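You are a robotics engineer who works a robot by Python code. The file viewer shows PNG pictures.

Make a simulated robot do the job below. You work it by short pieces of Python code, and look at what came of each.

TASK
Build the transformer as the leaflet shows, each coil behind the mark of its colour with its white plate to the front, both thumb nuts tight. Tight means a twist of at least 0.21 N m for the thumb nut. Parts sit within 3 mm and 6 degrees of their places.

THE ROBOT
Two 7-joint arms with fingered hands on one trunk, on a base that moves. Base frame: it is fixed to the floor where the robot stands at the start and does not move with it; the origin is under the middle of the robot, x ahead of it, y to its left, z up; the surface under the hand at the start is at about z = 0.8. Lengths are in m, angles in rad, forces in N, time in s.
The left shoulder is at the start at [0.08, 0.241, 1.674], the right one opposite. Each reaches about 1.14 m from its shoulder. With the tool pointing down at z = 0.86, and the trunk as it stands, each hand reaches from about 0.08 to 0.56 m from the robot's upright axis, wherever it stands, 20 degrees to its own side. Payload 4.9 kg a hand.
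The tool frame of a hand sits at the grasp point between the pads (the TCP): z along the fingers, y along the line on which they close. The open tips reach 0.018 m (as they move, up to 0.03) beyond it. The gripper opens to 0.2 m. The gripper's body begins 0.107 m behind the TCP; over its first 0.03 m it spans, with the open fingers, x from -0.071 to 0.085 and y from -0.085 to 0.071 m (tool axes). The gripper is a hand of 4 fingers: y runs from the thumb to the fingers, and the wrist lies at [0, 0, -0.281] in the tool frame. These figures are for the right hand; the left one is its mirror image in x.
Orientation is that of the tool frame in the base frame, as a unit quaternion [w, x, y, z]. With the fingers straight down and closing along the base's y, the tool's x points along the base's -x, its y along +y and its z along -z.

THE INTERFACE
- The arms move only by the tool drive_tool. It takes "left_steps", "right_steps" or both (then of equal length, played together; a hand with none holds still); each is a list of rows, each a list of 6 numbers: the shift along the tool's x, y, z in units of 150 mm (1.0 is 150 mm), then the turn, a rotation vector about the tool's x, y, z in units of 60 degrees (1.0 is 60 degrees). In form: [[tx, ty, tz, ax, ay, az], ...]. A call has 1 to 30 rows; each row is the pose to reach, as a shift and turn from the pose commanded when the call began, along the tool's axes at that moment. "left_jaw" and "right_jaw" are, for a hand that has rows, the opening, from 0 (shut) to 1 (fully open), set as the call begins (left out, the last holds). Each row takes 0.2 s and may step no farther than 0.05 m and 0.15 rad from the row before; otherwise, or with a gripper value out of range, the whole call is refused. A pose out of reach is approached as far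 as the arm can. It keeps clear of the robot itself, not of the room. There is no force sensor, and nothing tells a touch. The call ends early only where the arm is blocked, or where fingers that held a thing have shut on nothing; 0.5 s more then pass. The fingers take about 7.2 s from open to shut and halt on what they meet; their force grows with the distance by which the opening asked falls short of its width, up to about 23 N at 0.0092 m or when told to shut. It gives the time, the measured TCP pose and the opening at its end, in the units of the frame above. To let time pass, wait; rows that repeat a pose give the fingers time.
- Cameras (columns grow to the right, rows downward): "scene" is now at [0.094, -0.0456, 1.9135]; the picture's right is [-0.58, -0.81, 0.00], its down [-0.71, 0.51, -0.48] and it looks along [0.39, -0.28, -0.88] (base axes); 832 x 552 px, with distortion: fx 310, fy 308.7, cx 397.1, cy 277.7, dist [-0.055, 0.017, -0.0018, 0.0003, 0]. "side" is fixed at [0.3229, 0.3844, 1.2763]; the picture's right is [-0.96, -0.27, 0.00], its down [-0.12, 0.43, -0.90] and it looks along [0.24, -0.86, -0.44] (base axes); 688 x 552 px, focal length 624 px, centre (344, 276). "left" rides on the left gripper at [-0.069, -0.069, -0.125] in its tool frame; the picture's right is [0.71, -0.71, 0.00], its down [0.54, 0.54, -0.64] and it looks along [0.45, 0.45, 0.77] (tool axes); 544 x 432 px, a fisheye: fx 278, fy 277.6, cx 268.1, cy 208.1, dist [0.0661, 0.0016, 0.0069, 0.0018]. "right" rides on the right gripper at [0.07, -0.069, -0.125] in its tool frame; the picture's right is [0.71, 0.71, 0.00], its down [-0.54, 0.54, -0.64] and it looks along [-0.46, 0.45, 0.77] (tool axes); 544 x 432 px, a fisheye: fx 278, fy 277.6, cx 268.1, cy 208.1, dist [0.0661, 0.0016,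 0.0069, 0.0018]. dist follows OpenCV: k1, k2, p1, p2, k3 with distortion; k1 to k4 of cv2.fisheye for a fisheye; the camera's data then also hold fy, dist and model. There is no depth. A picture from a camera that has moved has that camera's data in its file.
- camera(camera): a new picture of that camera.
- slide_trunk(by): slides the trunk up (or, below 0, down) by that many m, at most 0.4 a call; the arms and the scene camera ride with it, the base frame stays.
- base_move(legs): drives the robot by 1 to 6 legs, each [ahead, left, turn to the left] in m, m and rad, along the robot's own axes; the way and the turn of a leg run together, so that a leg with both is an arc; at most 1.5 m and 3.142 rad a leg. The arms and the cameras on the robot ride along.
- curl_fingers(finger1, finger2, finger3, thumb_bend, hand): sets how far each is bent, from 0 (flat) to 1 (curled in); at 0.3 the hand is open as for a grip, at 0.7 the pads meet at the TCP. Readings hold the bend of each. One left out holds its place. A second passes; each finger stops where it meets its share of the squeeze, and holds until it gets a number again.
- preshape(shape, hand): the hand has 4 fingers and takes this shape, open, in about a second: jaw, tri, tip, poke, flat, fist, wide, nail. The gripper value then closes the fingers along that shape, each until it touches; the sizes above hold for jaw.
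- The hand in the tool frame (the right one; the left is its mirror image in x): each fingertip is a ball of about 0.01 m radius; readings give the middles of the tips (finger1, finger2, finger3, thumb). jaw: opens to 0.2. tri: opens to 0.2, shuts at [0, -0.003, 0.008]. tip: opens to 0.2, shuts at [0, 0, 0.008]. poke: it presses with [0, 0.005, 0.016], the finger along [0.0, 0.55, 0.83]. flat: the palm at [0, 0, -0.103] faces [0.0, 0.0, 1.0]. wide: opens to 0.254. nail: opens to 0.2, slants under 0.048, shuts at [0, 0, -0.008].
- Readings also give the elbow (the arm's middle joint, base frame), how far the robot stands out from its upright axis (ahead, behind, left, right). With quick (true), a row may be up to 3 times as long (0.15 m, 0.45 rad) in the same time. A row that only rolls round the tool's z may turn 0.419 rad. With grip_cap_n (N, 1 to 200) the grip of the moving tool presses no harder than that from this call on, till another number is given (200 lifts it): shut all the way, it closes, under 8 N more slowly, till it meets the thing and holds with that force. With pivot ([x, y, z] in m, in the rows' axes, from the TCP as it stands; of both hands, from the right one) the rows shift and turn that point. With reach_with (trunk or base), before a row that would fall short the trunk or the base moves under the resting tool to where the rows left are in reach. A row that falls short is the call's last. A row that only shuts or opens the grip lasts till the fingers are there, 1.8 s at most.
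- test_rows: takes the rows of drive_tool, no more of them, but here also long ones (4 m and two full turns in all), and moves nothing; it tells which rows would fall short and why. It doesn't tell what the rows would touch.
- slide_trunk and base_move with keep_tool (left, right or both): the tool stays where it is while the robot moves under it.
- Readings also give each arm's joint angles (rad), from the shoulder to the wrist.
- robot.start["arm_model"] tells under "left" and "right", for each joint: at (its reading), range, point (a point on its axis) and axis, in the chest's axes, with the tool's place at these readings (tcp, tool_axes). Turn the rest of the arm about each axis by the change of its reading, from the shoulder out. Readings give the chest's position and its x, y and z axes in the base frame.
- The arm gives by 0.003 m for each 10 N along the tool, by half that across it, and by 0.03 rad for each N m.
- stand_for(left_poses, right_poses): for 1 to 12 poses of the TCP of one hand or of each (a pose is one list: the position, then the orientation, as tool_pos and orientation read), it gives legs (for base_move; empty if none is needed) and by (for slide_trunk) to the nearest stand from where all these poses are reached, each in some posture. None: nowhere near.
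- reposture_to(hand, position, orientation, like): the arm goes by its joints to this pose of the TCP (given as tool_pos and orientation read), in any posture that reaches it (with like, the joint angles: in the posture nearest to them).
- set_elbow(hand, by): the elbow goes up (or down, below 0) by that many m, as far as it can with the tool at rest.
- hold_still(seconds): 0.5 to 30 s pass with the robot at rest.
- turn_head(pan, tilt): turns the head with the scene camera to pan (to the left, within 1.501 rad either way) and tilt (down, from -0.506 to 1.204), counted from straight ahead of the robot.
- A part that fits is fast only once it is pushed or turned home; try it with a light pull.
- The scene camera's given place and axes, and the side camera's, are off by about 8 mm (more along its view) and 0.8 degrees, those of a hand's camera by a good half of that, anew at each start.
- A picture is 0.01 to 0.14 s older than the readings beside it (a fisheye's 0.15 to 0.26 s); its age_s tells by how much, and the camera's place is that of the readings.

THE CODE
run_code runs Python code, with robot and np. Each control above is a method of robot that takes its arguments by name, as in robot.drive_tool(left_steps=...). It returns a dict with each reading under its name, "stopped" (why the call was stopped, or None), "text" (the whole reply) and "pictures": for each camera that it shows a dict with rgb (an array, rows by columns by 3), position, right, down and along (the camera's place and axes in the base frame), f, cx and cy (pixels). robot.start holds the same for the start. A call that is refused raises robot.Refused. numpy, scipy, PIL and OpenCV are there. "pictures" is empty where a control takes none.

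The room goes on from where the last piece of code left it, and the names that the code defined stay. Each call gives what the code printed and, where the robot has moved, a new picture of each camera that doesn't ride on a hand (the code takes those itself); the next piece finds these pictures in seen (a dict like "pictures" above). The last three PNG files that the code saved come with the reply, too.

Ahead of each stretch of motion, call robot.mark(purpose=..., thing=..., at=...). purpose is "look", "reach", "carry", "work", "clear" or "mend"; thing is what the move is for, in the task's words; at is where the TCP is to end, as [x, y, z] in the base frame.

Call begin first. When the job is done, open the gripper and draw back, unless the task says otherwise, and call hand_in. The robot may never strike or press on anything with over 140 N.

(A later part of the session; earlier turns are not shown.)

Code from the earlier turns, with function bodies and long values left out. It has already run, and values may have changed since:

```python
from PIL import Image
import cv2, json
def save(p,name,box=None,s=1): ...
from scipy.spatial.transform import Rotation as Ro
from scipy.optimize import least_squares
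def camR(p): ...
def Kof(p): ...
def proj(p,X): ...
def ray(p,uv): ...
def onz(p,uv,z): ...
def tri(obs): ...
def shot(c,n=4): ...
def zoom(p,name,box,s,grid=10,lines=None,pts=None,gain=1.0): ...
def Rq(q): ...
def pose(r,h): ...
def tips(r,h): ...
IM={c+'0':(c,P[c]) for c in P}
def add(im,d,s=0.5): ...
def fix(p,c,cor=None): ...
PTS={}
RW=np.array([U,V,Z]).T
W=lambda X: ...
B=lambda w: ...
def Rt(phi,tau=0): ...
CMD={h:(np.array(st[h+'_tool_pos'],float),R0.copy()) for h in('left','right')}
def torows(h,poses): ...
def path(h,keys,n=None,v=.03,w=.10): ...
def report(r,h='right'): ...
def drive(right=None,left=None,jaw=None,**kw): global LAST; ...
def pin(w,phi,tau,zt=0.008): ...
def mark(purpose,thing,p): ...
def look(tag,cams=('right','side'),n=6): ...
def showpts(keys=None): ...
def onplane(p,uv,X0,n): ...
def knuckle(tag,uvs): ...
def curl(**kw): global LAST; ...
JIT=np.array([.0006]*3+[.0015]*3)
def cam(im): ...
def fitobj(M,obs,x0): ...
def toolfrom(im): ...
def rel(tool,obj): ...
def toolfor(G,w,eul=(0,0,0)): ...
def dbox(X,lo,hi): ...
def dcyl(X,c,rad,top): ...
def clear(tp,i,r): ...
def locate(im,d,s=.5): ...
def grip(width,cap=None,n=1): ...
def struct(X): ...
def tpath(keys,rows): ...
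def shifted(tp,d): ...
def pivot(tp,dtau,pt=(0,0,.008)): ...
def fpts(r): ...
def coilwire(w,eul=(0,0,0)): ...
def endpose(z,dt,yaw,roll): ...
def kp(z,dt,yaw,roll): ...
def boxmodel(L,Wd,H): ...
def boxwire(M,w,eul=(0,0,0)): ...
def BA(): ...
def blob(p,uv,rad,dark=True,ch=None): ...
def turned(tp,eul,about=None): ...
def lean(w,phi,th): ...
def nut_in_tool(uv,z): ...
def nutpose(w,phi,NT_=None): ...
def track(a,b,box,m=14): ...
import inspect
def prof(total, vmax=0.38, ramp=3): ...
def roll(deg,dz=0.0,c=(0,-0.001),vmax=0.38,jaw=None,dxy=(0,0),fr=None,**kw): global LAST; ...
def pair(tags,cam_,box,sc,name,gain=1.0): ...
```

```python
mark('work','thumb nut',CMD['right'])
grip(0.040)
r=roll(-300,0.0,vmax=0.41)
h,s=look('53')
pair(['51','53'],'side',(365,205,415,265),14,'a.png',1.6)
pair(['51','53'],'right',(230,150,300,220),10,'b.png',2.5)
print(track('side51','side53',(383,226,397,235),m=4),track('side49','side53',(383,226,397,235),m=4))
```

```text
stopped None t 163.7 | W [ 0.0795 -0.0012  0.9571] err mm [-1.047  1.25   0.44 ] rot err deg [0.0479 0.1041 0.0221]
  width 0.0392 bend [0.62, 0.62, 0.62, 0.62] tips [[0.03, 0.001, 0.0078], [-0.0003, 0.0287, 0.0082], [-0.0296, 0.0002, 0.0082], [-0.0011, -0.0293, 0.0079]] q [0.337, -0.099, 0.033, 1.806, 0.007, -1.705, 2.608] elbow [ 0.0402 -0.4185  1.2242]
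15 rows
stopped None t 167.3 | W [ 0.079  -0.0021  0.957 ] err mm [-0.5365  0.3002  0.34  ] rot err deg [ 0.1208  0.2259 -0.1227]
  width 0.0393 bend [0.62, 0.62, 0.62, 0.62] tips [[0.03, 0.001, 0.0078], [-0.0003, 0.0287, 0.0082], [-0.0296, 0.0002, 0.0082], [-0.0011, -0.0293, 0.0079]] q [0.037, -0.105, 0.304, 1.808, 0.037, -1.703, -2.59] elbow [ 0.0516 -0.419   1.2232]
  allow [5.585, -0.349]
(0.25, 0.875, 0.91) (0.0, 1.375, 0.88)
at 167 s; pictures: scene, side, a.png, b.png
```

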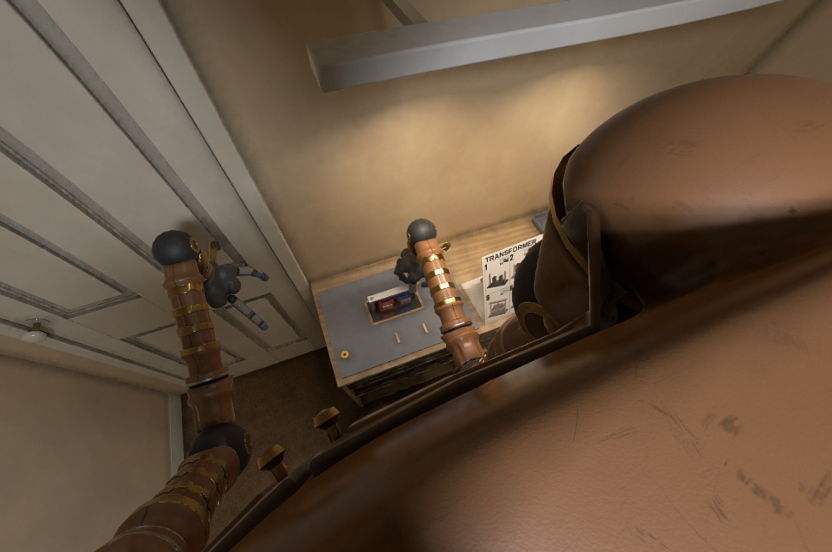

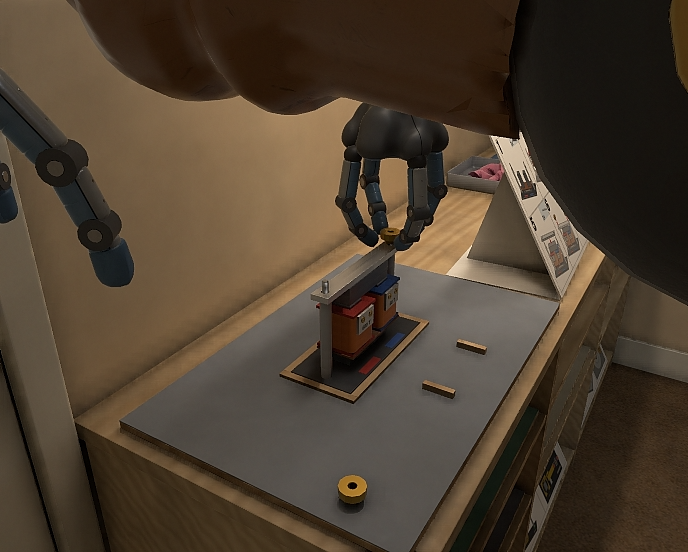

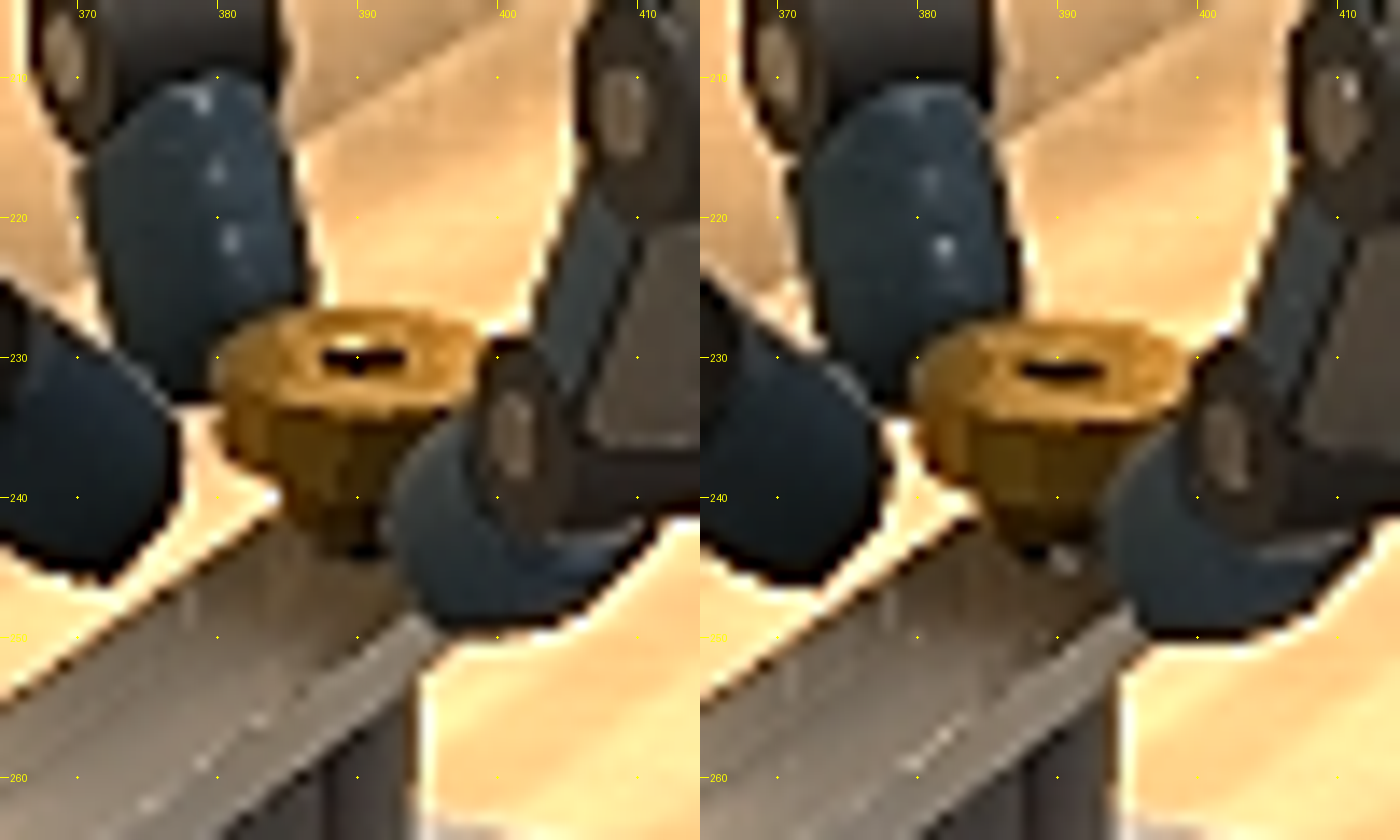

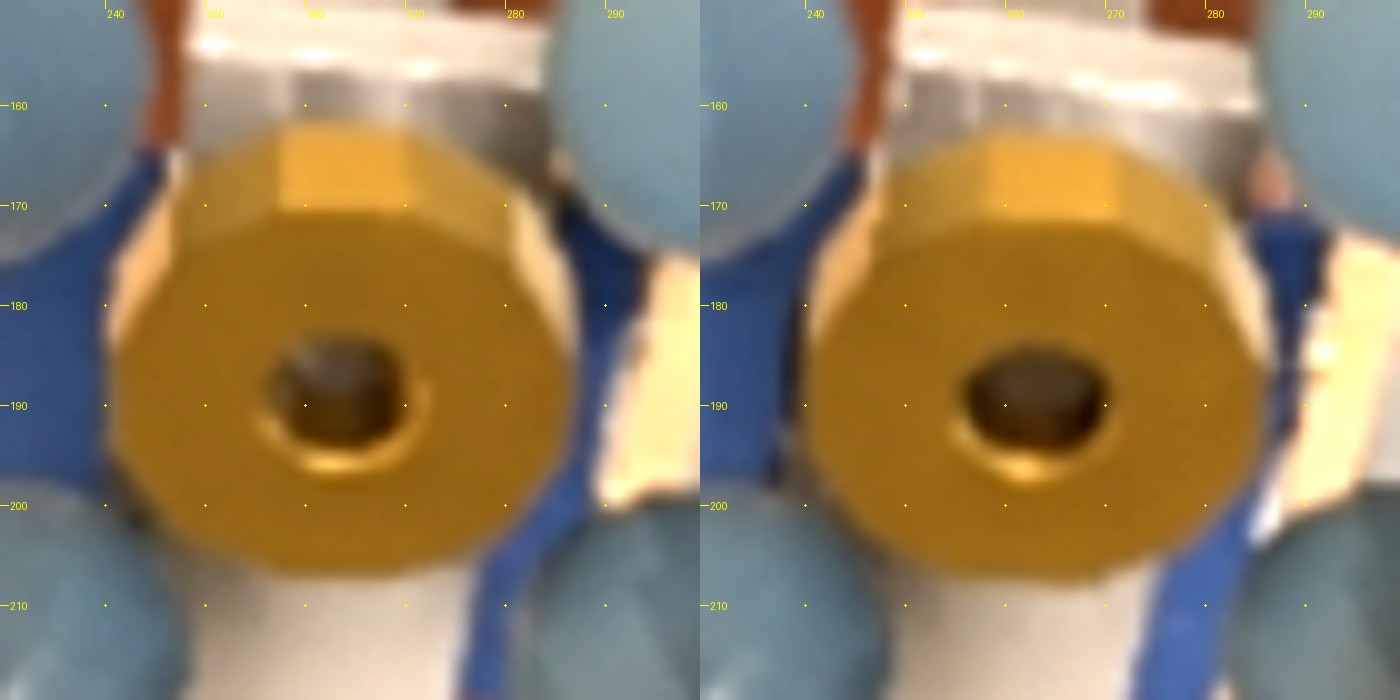

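```python
mark('work','thumb nut',shifted(CMD['right'],[0,0,-.0005]))
grip(0.027)
h,s=look('54a')
r=roll(305,0.0005,vmax=0.36)
h,s=look('54')
pair(['54a','54'],'right',(230,150,300,220),10,'b.png',2.5)
print(track('side47','side54',(280,340,400,405)),track('side47','side54',(310,290,345,305)))
```

```text
stopped None t 168.4 | W [ 0.0793 -0.0018  0.9572] err mm [-0.3014  0.5736  0.54  ] rot err deg [ 0.1208  0.2259 -0.1227]
  width 0.0287 bend [0.65, 0.66, 0.65, 0.64] tips [[0.0227, 0.0002, 0.0081], [0.0004, 0.0225, 0.0064], [-0.0221, -0.0003, 0.0075], [0.0004, -0.0222, 0.0085]] q [0.037, -0.105, 0.304, 1.808, 0.037, -1.702, -2.588] elbow [ 0.0516 -0.419   1.2232]
17 rows
stopped None t 172.3 | W [ 0.0812 -0.0013  0.9568] err mm [0.7092 1.2325 0.64  ] rot err deg [ 0.0524  0.102  -0.4119]
  width 0.0282 bend [0.66, 0.66, 0.66, 0.64] tips [[0.0224, 0.0006, 0.0081], [0.0, 0.0208, 0.0069], [-0.0221, -0.0003, 0.0075], [-0.0003, -0.0222, 0.0071]] q [0.335, -0.099, 0.033, 1.806, 0.005, -1.702, 2.704] elbow [ 0.0399 -0.4168  1.2258]
  allow [0.349, -5.76]
(0.0, 0.0, 1.0) (0.0, 0.0, 0.99)
at 172 s; pictures: scene, side, b.png
```

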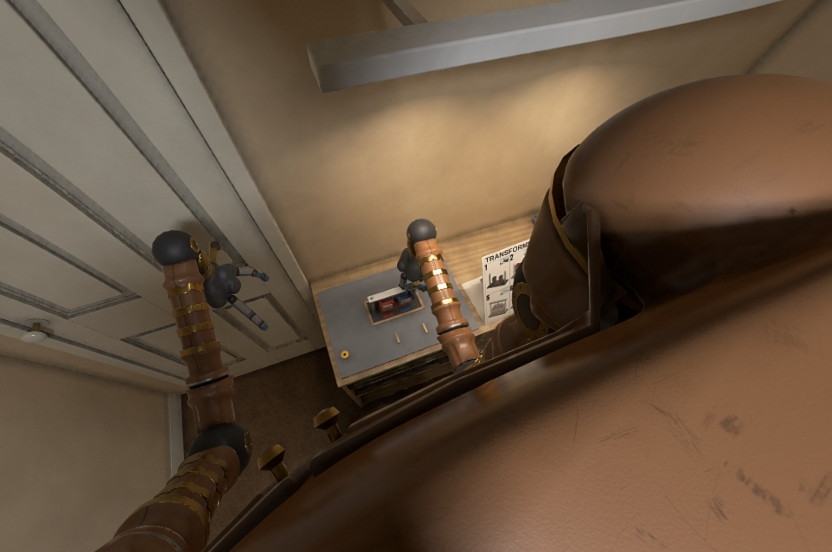

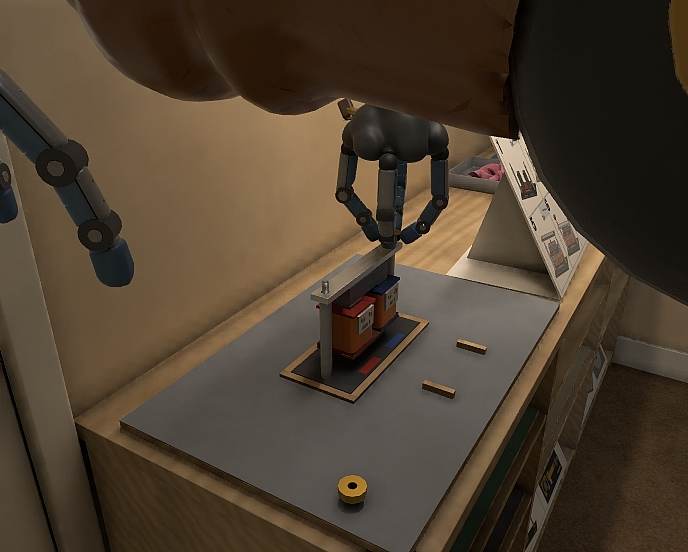

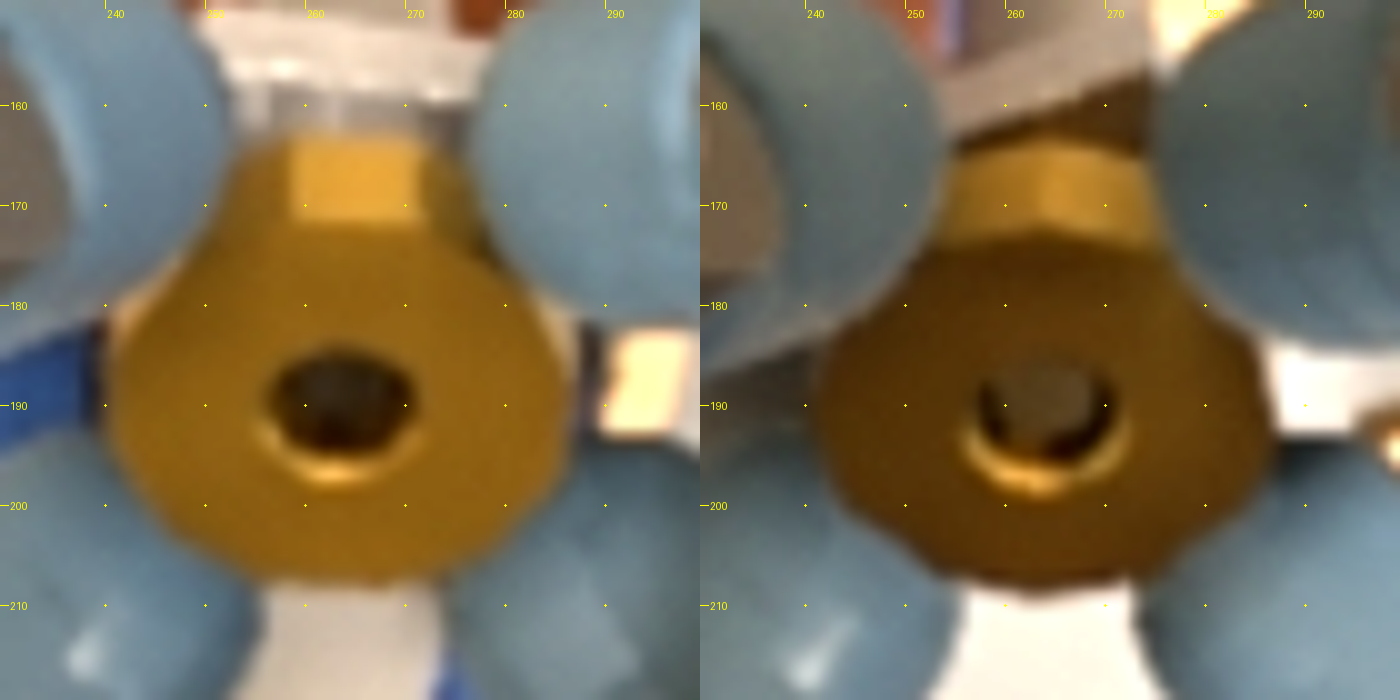

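```python
mark('work','thumb nut',CMD['right'])
grip(0.040)
r=roll(-315,0.0,vmax=0.41)
h,s=look('55')
pair(['53','55'],'side',(365,205,415,265),14,'a.png',1.6)
pair(['53','55'],'right',(230,150,300,220),10,'b.png',2.5)
print(track('side53','side55',(383,227,397,236),m=4),track('side49','side55',(383,226,397,235),m=4))
```

```text
stopped None t 173.6 | W [ 0.0809 -0.0017  0.9571] err mm [0.4047 0.8359 0.94  ] rot err deg [-0.1019  0.0523 -0.0101]
  width 0.0403 bend [0.62, 0.63, 0.62, 0.62] tips [[0.0289, 0.0006, 0.0075], [0.0004, 0.0285, 0.0077], [-0.0295, -0.0005, 0.0088], [-0.0002, -0.0289, 0.0075]] q [0.335, -0.099, 0.035, 1.806, 0.005, -1.703, 2.7] elbow [ 0.0399 -0.4168  1.2258]
16 rows
stopped None t 177.7 | W [ 0.0795 -0.0018  0.9573] err mm [-0.2597  0.7146  1.14  ] rot err deg [ 0.1614 -0.0132  0.0062]
  width 0.0397 bend [0.62, 0.62, 0.62, 0.62] tips [[0.0289, 0.0006, 0.0075], [0.0004, 0.0285, 0.0077], [-0.0295, -0.0005, 0.0088], [-0.0002, -0.0289, 0.0075]] q [0.019, -0.11, 0.316, 1.81, 0.035, -1.696, -2.763] elbow [ 0.0572 -0.4224  1.2254]
  allow [5.76, -0.175]
(0.0, 0.625, 0.81) (0.0, 2.0, 0.93)
at 178 s; pictures: scene, side, a.png, b.png
```

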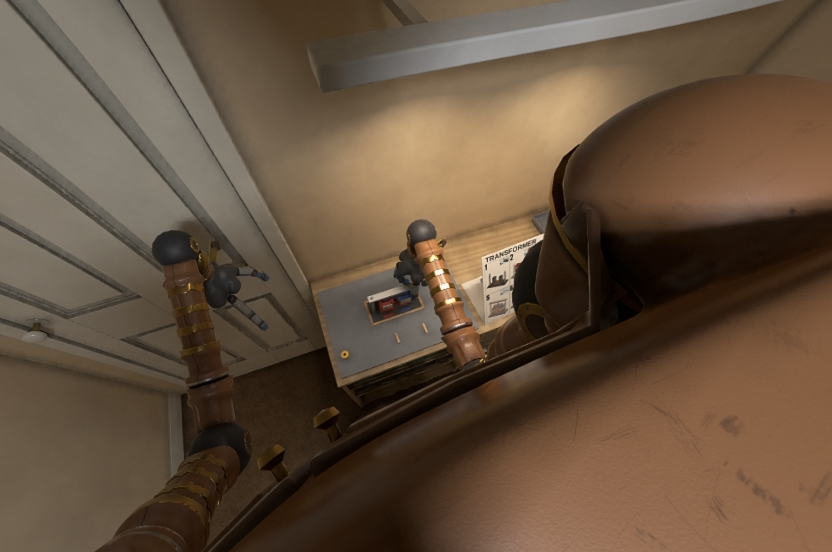

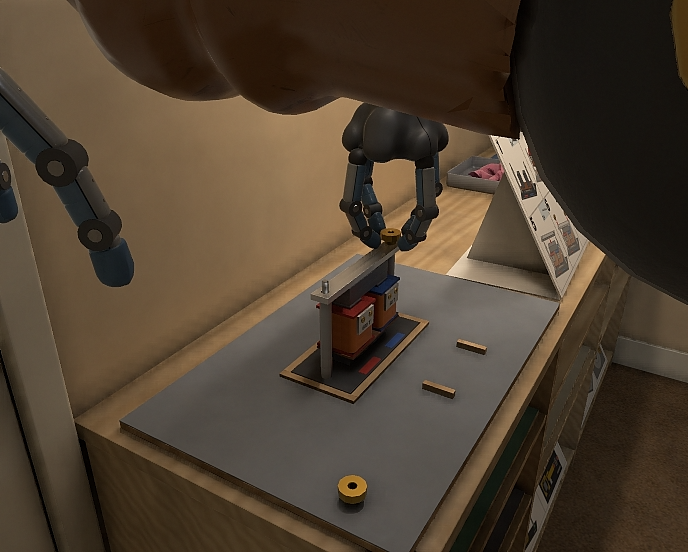

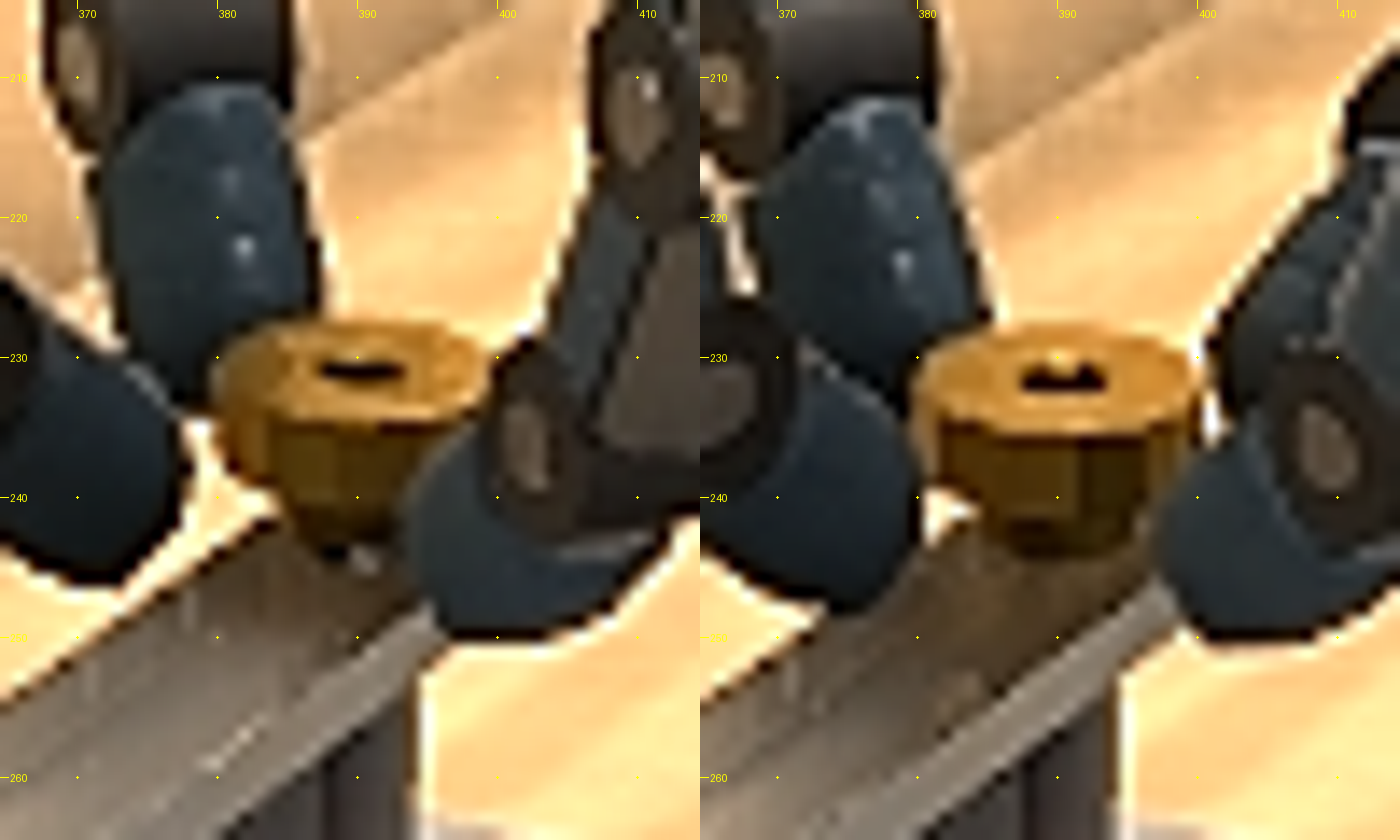

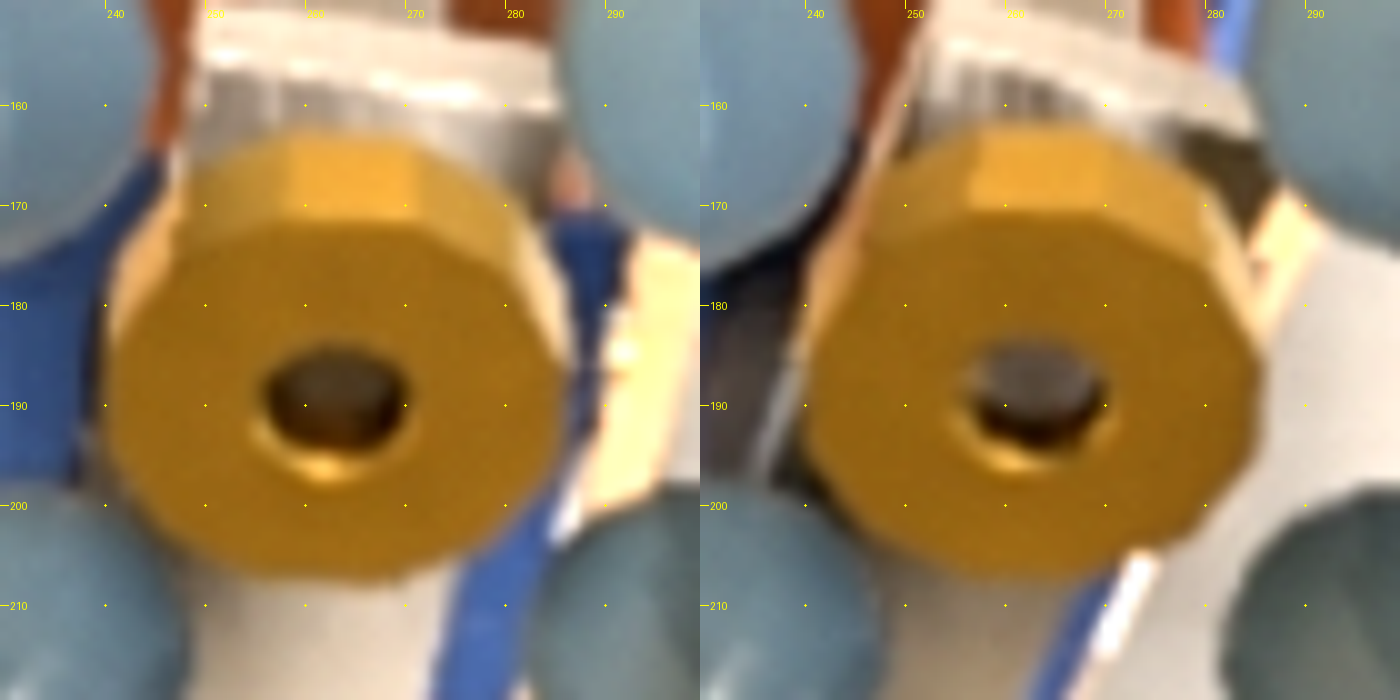

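```python
for k in PTS: print(k,W(PTS[k]))
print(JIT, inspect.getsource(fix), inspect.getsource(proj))
p=cam('right54')
L=[[PTS[k] for k in ('oFL','oFR','oBR','oBL','oFL')],[PTS[k] for k in ('iFL','iFR','iBR','iBL','iFL')],[PTS[k] for k in ('mFL','mBL','mBR')]]
zoom(p,'a.png',(0,0,544,432),2.2,grid=50,lines=L,gain=1.4)
zoom(cam('right55'),'b.png',(0,0,544,432),2.2,grid=50,lines=L,gain=1.4)
```

```text
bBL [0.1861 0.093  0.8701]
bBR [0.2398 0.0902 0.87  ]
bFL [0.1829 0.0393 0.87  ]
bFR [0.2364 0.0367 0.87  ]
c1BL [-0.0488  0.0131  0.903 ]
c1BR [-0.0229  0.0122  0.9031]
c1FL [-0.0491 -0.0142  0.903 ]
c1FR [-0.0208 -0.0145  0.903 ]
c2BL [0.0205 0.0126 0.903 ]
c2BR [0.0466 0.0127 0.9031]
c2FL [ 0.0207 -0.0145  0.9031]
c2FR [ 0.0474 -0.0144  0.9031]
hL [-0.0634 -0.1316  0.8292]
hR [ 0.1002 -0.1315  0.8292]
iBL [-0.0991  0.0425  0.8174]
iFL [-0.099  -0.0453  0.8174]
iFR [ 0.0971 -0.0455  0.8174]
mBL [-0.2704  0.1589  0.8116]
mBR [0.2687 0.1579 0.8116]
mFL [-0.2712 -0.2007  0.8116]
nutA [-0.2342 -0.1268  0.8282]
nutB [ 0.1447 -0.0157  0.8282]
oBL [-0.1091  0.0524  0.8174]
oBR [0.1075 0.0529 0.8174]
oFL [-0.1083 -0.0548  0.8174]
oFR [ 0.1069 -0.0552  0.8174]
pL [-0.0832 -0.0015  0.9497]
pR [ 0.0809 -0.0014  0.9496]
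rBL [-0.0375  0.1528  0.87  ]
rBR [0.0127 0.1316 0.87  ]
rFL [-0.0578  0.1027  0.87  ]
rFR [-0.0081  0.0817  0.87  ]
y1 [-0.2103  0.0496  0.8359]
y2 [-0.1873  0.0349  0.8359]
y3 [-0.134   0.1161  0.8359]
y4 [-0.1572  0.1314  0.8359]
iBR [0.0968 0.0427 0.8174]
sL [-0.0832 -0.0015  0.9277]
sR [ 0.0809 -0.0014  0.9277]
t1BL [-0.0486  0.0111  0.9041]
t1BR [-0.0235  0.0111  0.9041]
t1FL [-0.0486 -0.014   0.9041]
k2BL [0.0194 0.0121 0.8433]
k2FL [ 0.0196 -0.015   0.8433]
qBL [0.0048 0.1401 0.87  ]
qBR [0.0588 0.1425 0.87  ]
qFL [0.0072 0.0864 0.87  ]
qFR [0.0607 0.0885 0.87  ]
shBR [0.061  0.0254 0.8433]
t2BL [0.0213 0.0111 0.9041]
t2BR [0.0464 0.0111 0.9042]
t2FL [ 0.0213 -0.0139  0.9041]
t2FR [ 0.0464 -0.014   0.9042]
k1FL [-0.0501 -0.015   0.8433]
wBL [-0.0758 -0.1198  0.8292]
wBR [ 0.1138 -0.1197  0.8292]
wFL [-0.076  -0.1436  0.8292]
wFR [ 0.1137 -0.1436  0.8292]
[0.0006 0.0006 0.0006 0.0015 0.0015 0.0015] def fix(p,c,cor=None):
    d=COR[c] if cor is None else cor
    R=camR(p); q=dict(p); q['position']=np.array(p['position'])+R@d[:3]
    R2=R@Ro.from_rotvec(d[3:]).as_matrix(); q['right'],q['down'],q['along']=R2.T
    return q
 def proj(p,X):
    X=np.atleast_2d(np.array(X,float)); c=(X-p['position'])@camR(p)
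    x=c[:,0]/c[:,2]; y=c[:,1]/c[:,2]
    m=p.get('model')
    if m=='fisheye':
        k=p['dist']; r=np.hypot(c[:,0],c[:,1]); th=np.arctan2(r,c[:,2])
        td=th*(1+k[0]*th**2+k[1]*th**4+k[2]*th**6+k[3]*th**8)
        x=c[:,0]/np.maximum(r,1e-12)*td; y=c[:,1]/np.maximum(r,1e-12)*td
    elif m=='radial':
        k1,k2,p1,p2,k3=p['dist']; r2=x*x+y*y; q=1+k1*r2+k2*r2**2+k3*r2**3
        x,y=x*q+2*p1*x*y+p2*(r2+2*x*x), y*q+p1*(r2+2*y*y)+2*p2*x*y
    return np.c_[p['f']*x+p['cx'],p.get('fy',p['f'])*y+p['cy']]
at 178 s; pictures: a.png, b.png
```

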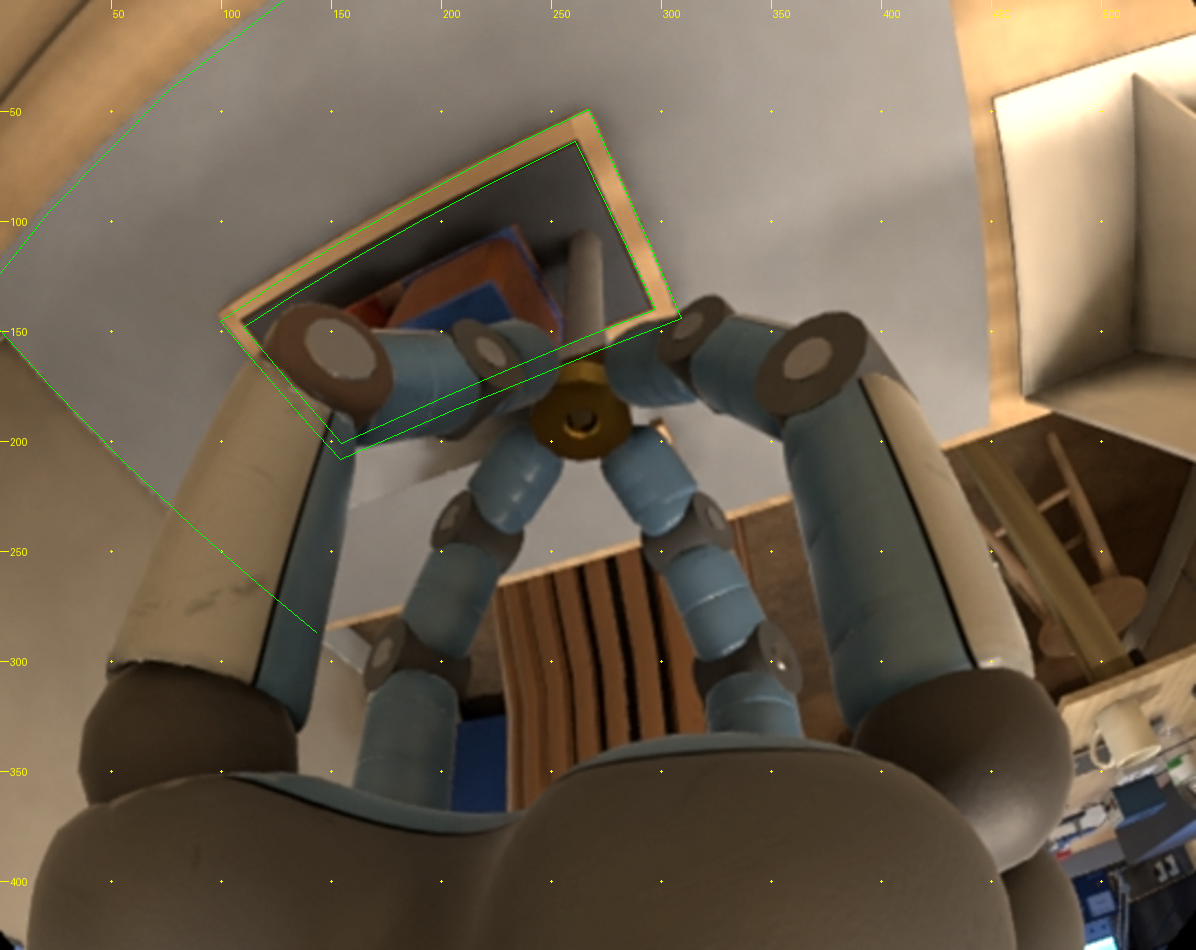

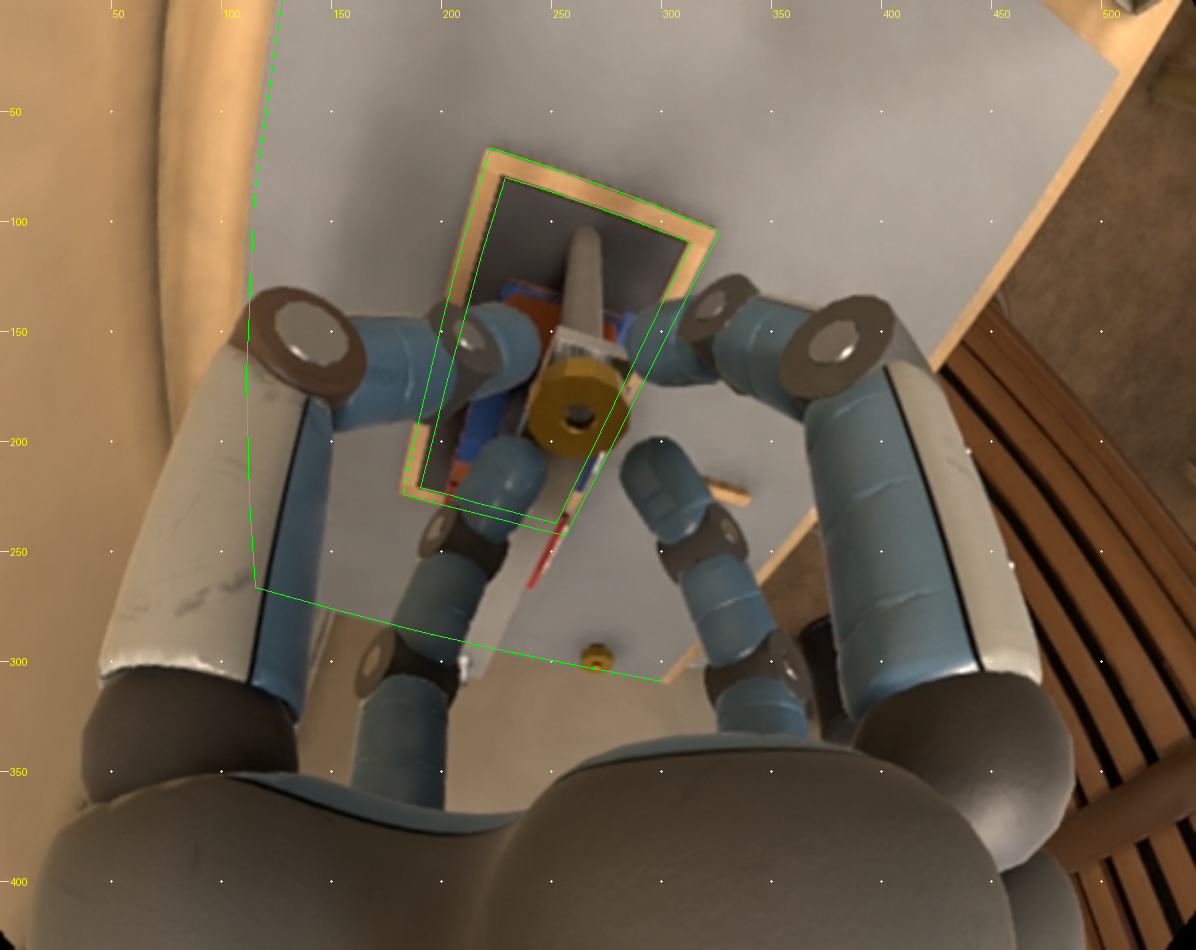

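```python
HM=np.full((432,544),255,np.uint8)
cv2.fillPoly(HM,[np.array([(0,365),(30,345),(35,290),(60,210),(95,140),(115,122),(170,132),(230,128),(255,145),(275,145),(300,125),(335,115),(360,128),(400,125),(435,165),(465,235),(490,320),(500,360),(490,432),(0,432)])],0)
def dep(p,uv):
    X=onz(p,uv,0.8115); out=[]
    for x,q in zip(X,uv):
        w=W(x)
        if w[1]>0.218:
            c=W(p['position']); k=(0.218-c[1])/(w[1]-c[1]); x=p['position']+k*(x-p['position'])
        elif w[1]<-0.23 or w[0]<-0.30: x=p['position']+3*(x-p['position'])
        out.append(x)
    return np.array(out)
def rel(a,b,verbose=True):
    pa=cam('right'+a); ga,gb=[cv2.GaussianBlur(np.log(cv2.cvtColor(IM['right'+t][1]['rgb'],cv2.COLOR_RGB2GRAY).astype(np.float32)+8),(0,0),.7) for t in (a,b)]
    hp=lambda g:np.clip(128+250*(g-cv2.GaussianBlur(g,(0,0),5)),0,255).astype(np.uint8)
    ga,gb=hp(ga),hp(gb); m=cv2.erode(HM,np.ones((21,21),np.uint8)); m[:12]=0;m[-30:]=0;m[:,:12]=0;m[:,-14:]=0
    q=cv2.goodFeaturesToTrack(ga,80,.03,8,mask=m,blockSize=7)
    q2,st,er=cv2.calcOpticalFlowPyrLK(ga,gb,q,None,winSize=(17,17),maxLevel=1)
    ok=st[:,0]>0; q=q[ok,0]; q2=q2[ok,0]; X=dep(pa,q); ok=np.linalg.norm(proj(pa,X)-q,axis=1)<.1; q,q2,X=q[ok],q2[ok],X[ok]
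    c=toolfrom('right'+a)[0]
    def f(x):
        D=Ro.from_rotvec(RW@x[3:]).as_matrix(); pb=dict(pa); pb['position']=c+D@(pa['position']-c)+RW@x[:3]
        for k in('right','down','along'): pb[k]=D@pa[k]
        return np.r_[(proj(pb,X)-q2).ravel()/.15,x[:3]/.002]
    o=least_squares(f,np.zeros(6),x_scale=.001,loss='cauchy',f_scale=1.5)
    if verbose: print(a,'->',b,'n',len(q),'d mm',np.round(1e3*o.x[:3],2),'rot deg',np.round(np.degrees(o.x[3:]),3),'med res',np.round(np.median(abs(o.fun[:-3]))*.15,2))
    return o.x
for a,b in [('48','50'),('50','52'),('49','51'),('51','53'),('49','50a'),('51','52a'),('53','54a'),('47','55')]: rel(a,b)
```

```text
48 -> 50 n 29 d mm [-0.29  0.42 -0.69] rot deg [ 0.034 -0.109 -0.058] med res 0.08
50 -> 52 n 30 d mm [-0.01 -1.68 -2.84] rot deg [ 0.067 -0.043 -0.137] med res 0.06
49 -> 51 n 17 d mm [-0.64 -0.6   0.26] rot deg [ 0.344  0.116 -1.204] med res 0.11
51 -> 53 n 17 d mm [ 1.65 -0.49  1.37] rot deg [ 0.345  1.034 -0.003] med res 2.19
49 -> 50a n 17 d mm [ 2.59  0.96 -0.88] rot deg [0.026 0.892 1.913] med res 0.23
51 -> 52a n 17 d mm [-1.94 -0.99  0.79] rot deg [ 0.272 -0.36   0.311] med res 1.57
53 -> 54a n 13 d mm [0.5  0.26 0.35] rot deg [-0.063  0.098  0.194] med res 0.03
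47 -> 55 n 11 d mm [ 2.78 -2.2  -1.82] rot deg [0.603 1.206 0.175] med res 0.15
at 178 s; pictures: none, as the robot has not moved
```

```python
from scipy.ndimage import map_coordinates
def feat(tag):
    a=IM['right'+tag][1]['rgb'].astype(np.float32)+3
    return cv2.GaussianBlur((a[...,0]-a[...,2])/(a[...,0]+a[...,2]),(0,0),1.3)
def movecam(pa,c,x):
    D=Ro.from_rotvec(RW@x[3:]).as_matrix(); pb=dict(pa); pb['position']=c+D@(pa['position']-c)+RW@x[:3]
    for k in('right','down','along'): pb[k]=D@pa[k]
    return pb
def rel(a,b,verbose=True,show=None):
    pa=cam('right'+a); fa,fb=feat(a),feat(b)
    gy,gx=np.gradient(fa); g=np.hypot(gx,gy)
    m=cv2.erode(HM,np.ones((9,9),np.uint8))>0; m[:8]=0;m[-30:]=0;m[:,:8]=0;m[:,-10:]=0
    v,u=np.nonzero(m&(g>0.025)); q=np.c_[u,v].astype(float); X=np.array(onz(pa,q,0.8135)); w=np.array([W(x) for x in X])
    ok=(abs(w[:,0])<0.285)&(w[:,1]<0.17)&(w[:,1]>-0.205)&(np.linalg.norm(proj(pa,X)-q,axis=1)<.1); q,X=q[ok],X[ok]; u,v=u[ok],v[ok]
    c=toolfrom('right'+a)[0]; ta,Ra=toolfrom('right'+a); tb,Rb=toolfrom('right'+b)
    x0=np.r_[RW.T@(tb-ta),RW.T@Ro.from_matrix(Rb@Ra.T).as_rotvec()]
    def f(x):
        z=proj(movecam(pa,c,x),X)
        return np.r_[(map_coordinates(fb,z[:,::-1].T,order=1,mode='nearest')-fa[v,u])/.01,(x[:3]-x0[:3])/.001,(x[3:5]-x0[3:5])/.003]
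    o=least_squares(f,x0,x_scale=.001,loss='soft_l1',f_scale=1.,diff_step=None)
    if verbose: print(a,'->',b,'n',len(q),'d mm',np.round(1e3*o.x[:3],2),'rot deg',np.round(np.degrees(o.x[3:]),3),'med res',np.round(np.median(abs(o.fun[:-5])),2))
    if show:
        im=IM['right'+a][1]['rgb'].copy(); im[v,u]=(0,255,0); Image.fromarray(im).resize((1088,864)).save(show)
    return o.x
for a,b in [('48','50'),('50','52'),('48','52'),('52','54'),('49','51'),('51','53'),('49','53'),('49','50a'),('51','52a'),('53','54a'),('47','55')]: rel(a,b)
rel('53','55',show='a.png')
```

```text
48 -> 50 n 4521 d mm [-0.31  0.32 -0.74] rot deg [ 0.054 -0.125 -0.032] med res 0.34
50 -> 52 n 4481 d mm [ 0.38 -1.44 -2.36] rot deg [-0.008  0.139 -0.128] med res 0.39
48 -> 52 n 4521 d mm [ 0.1  -1.18 -3.17] rot deg [ 0.055  0.014 -0.17 ] med res 0.4
52 -> 54 n 4575 d mm [ 0.59  0.74 -0.52] rot deg [ 0.231 -0.07  -4.319] med res 0.62
49 -> 51 n 2662 d mm [-1.41 -0.11 -0.49] rot deg [ 0.158 -0.087 -1.261] med res 0.23
51 -> 53 n 2723 d mm [ 0.81 -0.26 -0.71] rot deg [0.214 0.137 2.594] med res 0.29
49 -> 53 n 2662 d mm [-0.57 -0.34 -1.16] rot deg [0.36  0.047 1.339] med res 0.22
49 -> 50a n 2662 d mm [-0.1   0.12  0.01] rot deg [ 0.408 -0.203  1.676] med res 0.25
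51 -> 52a n 2723 d mm [ 0.27  0.02 -0.34] rot deg [-0.085 -0.048  2.809] med res 0.25
53 -> 54a n 2679 d mm [0.22 0.42 0.06] rot deg [-0.124  0.028  0.212] med res 0.17
47 -> 55 n 2848 d mm [-0.99 -1.32 -4.11] rot deg [ 0.3   -0.044  0.237] med res 0.26
53 -> 55 n 2679 d mm [ 0.03  0.44 -1.28] rot deg [-0.149 -0.083 10.56 ] med res 0.55
at 178 s; pictures: a.png
```

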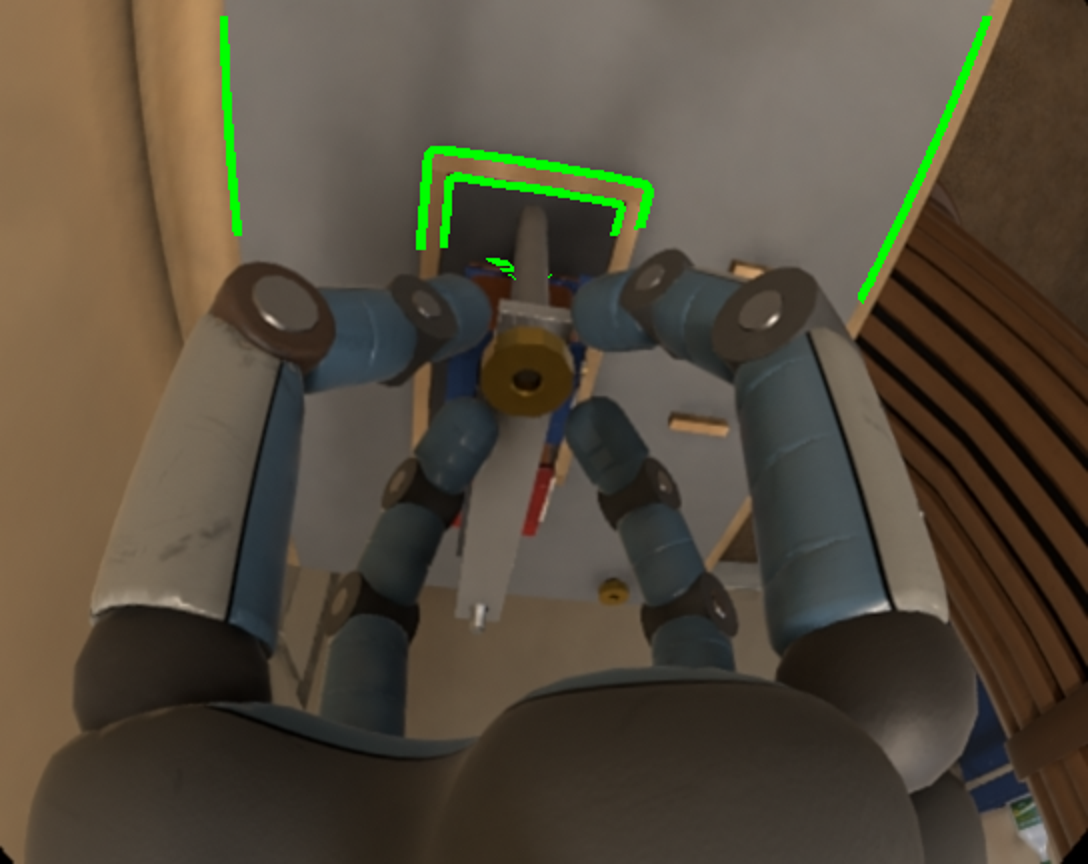

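```python
import time
mark('work','thumb nut',shifted(CMD['right'],[0,0,-.001]))
grip(0.024)
h,s=look('56a')
r=roll(310,0.001,vmax=0.36)
time.sleep(.4)
h,s=look('56')
pair(['56a','56'],'right',(230,150,300,220),10,'b.png',2.5)
print(track('side47','side56',(280,340,400,405)),track('side47','side56',(310,290,345,305)))
rel('48','56');
```

```text
stopped None t 178.9 | W [ 0.0802 -0.0024  0.9552] err mm [ 0.5335  0.1056 -0.96  ] rot err deg [ 0.2356 -0.1006 -0.0979]
  width 0.0289 bend [0.65, 0.66, 0.66, 0.64] tips [[0.0216, -0.0006, 0.0066], [0.0002, 0.0212, 0.0058], [-0.0209, 0.0005, 0.0069], [-0.0011, -0.0231, 0.0066]] q [0.019, -0.108, 0.316, 1.808, 0.035, -1.696, -2.761] elbow [ 0.0572 -0.4224  1.2254]
18 rows
stopped None t 183.0 | W [ 0.0798 -0.0024  0.9551] err mm [-0.7239  0.0943 -0.06  ] rot err deg [ 0.3039  0.1125 -0.3009]
  width 0.0301 bend [0.66, 0.67, 0.66, 0.64] tips [[0.0212, -0.0006, 0.0067], [0.0012, 0.0195, 0.0054], [-0.0209, -0.0005, 0.0057], [-0.0011, -0.0231, 0.0066]] q [0.326, -0.105, 0.042, 1.806, 0.005, -1.693, 2.616] elbow [ 0.0408 -0.4228  1.2256]
  allow [0.349, -5.585]
(0.0, 0.0, 0.99) (-0.25, -0.125, 0.98)
48 -> 56 n 4521 d mm [-0.36 -1.4  -5.13] rot deg [ 0.252 -0.13   0.24 ] med res 0.43
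at 183 s; pictures: scene, side, b.png
```

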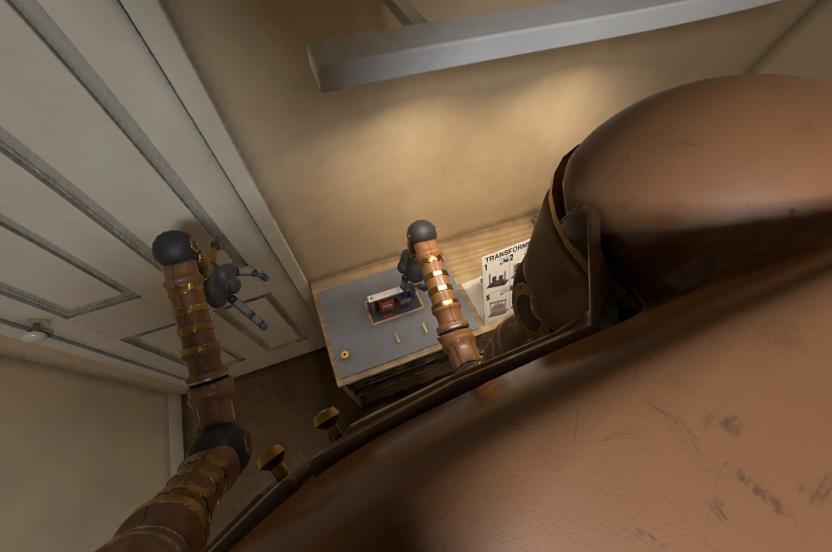

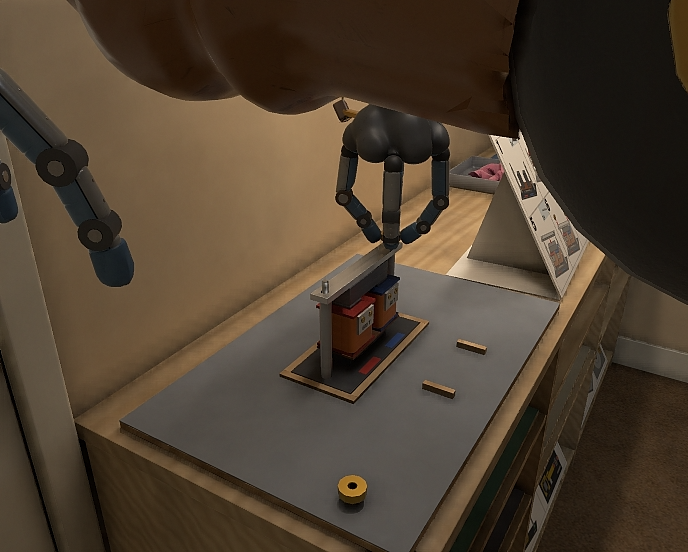

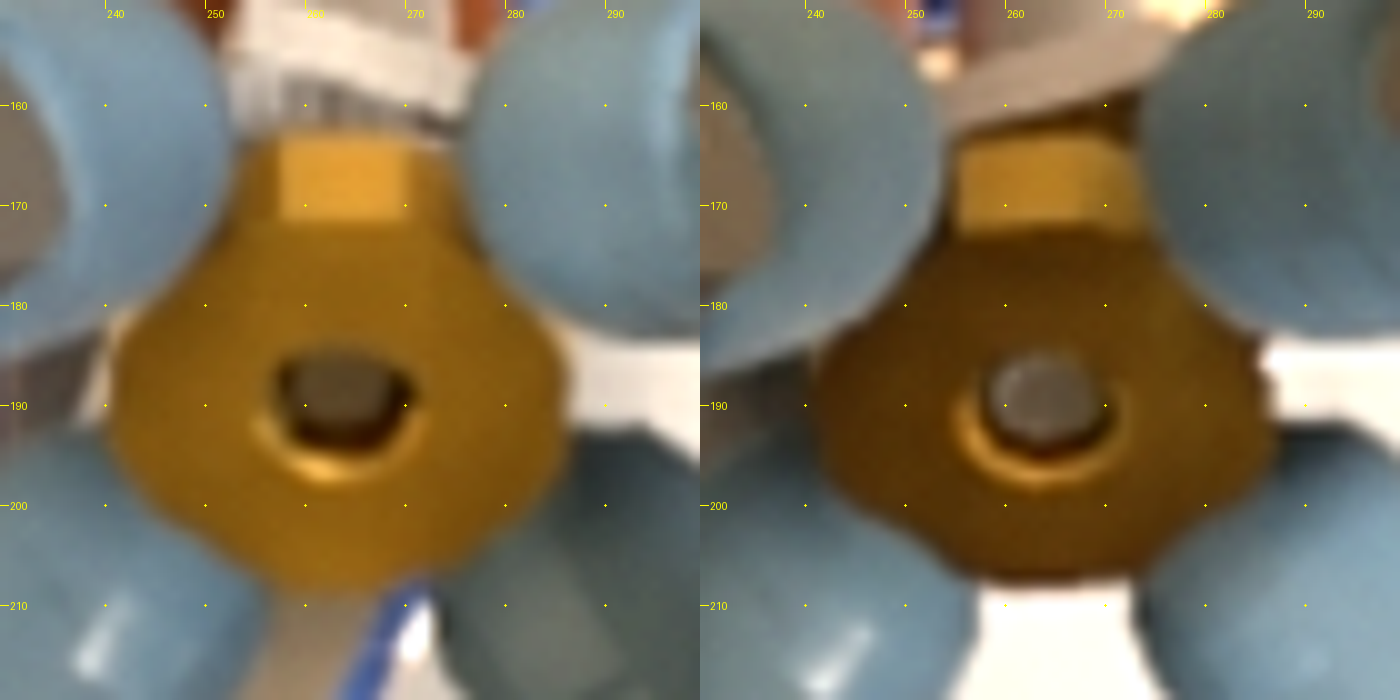

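```python
mark('work','thumb nut',CMD['right'])
grip(0.016,cap=200)
time.sleep(.4)
h,s=look('57a')
rel('56','57a')
r=roll(15,0.0,vmax=0.06)
time.sleep(.4)
h,s=look('57')
pair(['56','57a','57'],'right',(230,150,300,220),7,'b.png',2.5)
print(track('side47','side57',(280,340,400,405)),track('side47','side57',(310,290,345,305)))
rel('57a','57');
```

```text
stopped None t 183.7 | W [ 0.08   -0.0023  0.955 ] err mm [-0.5582  0.2444 -0.16  ] rot err deg [ 0.3039  0.1125 -0.1394]
  width 0.0297 bend [0.66, 0.67, 0.67, 0.64] tips [[0.0216, 0.0001, 0.0073], [0.0001, 0.0182, 0.0052], [-0.0196, -0.0003, 0.0063], [-0.0002, -0.0211, 0.0067]] q [0.326, -0.101, 0.044, 1.803, 0.007, -1.696, 2.613] elbow [ 0.0442 -0.4235  1.223 ]
56 -> 57a n 4481 d mm [ 0.32  0.06 -0.22] rot deg [ 0.124 -0.03  -0.65 ] med res 0.31
7 rows
stopped None t 186.0 | W [ 0.0796 -0.0019  0.9551] err mm [-0.7059  0.6274 -0.06  ] rot err deg [0.1581 0.0359 0.1016]
  width 0.0296 bend [0.66, 0.67, 0.67, 0.64] tips [[0.0215, -0.0011, 0.0069], [0.0016, 0.0188, 0.0046], [-0.0193, -0.0016, 0.0061], [0.0003, -0.0212, 0.0061]] q [0.339, -0.103, 0.03, 1.806, 0.005, -1.693, 2.868] elbow [ 0.0415 -0.4229  1.2242]
  allow [0.175, -5.934]
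(0.0, 0.0, 0.99) (-0.625, -0.125, 0.97)
57a -> 57 n 4306 d mm [ 0.8  -0.34 -0.27] rot deg [  0.404   0.339 -14.554] med res 0.99
at 186 s; pictures: scene, side, b.png
```

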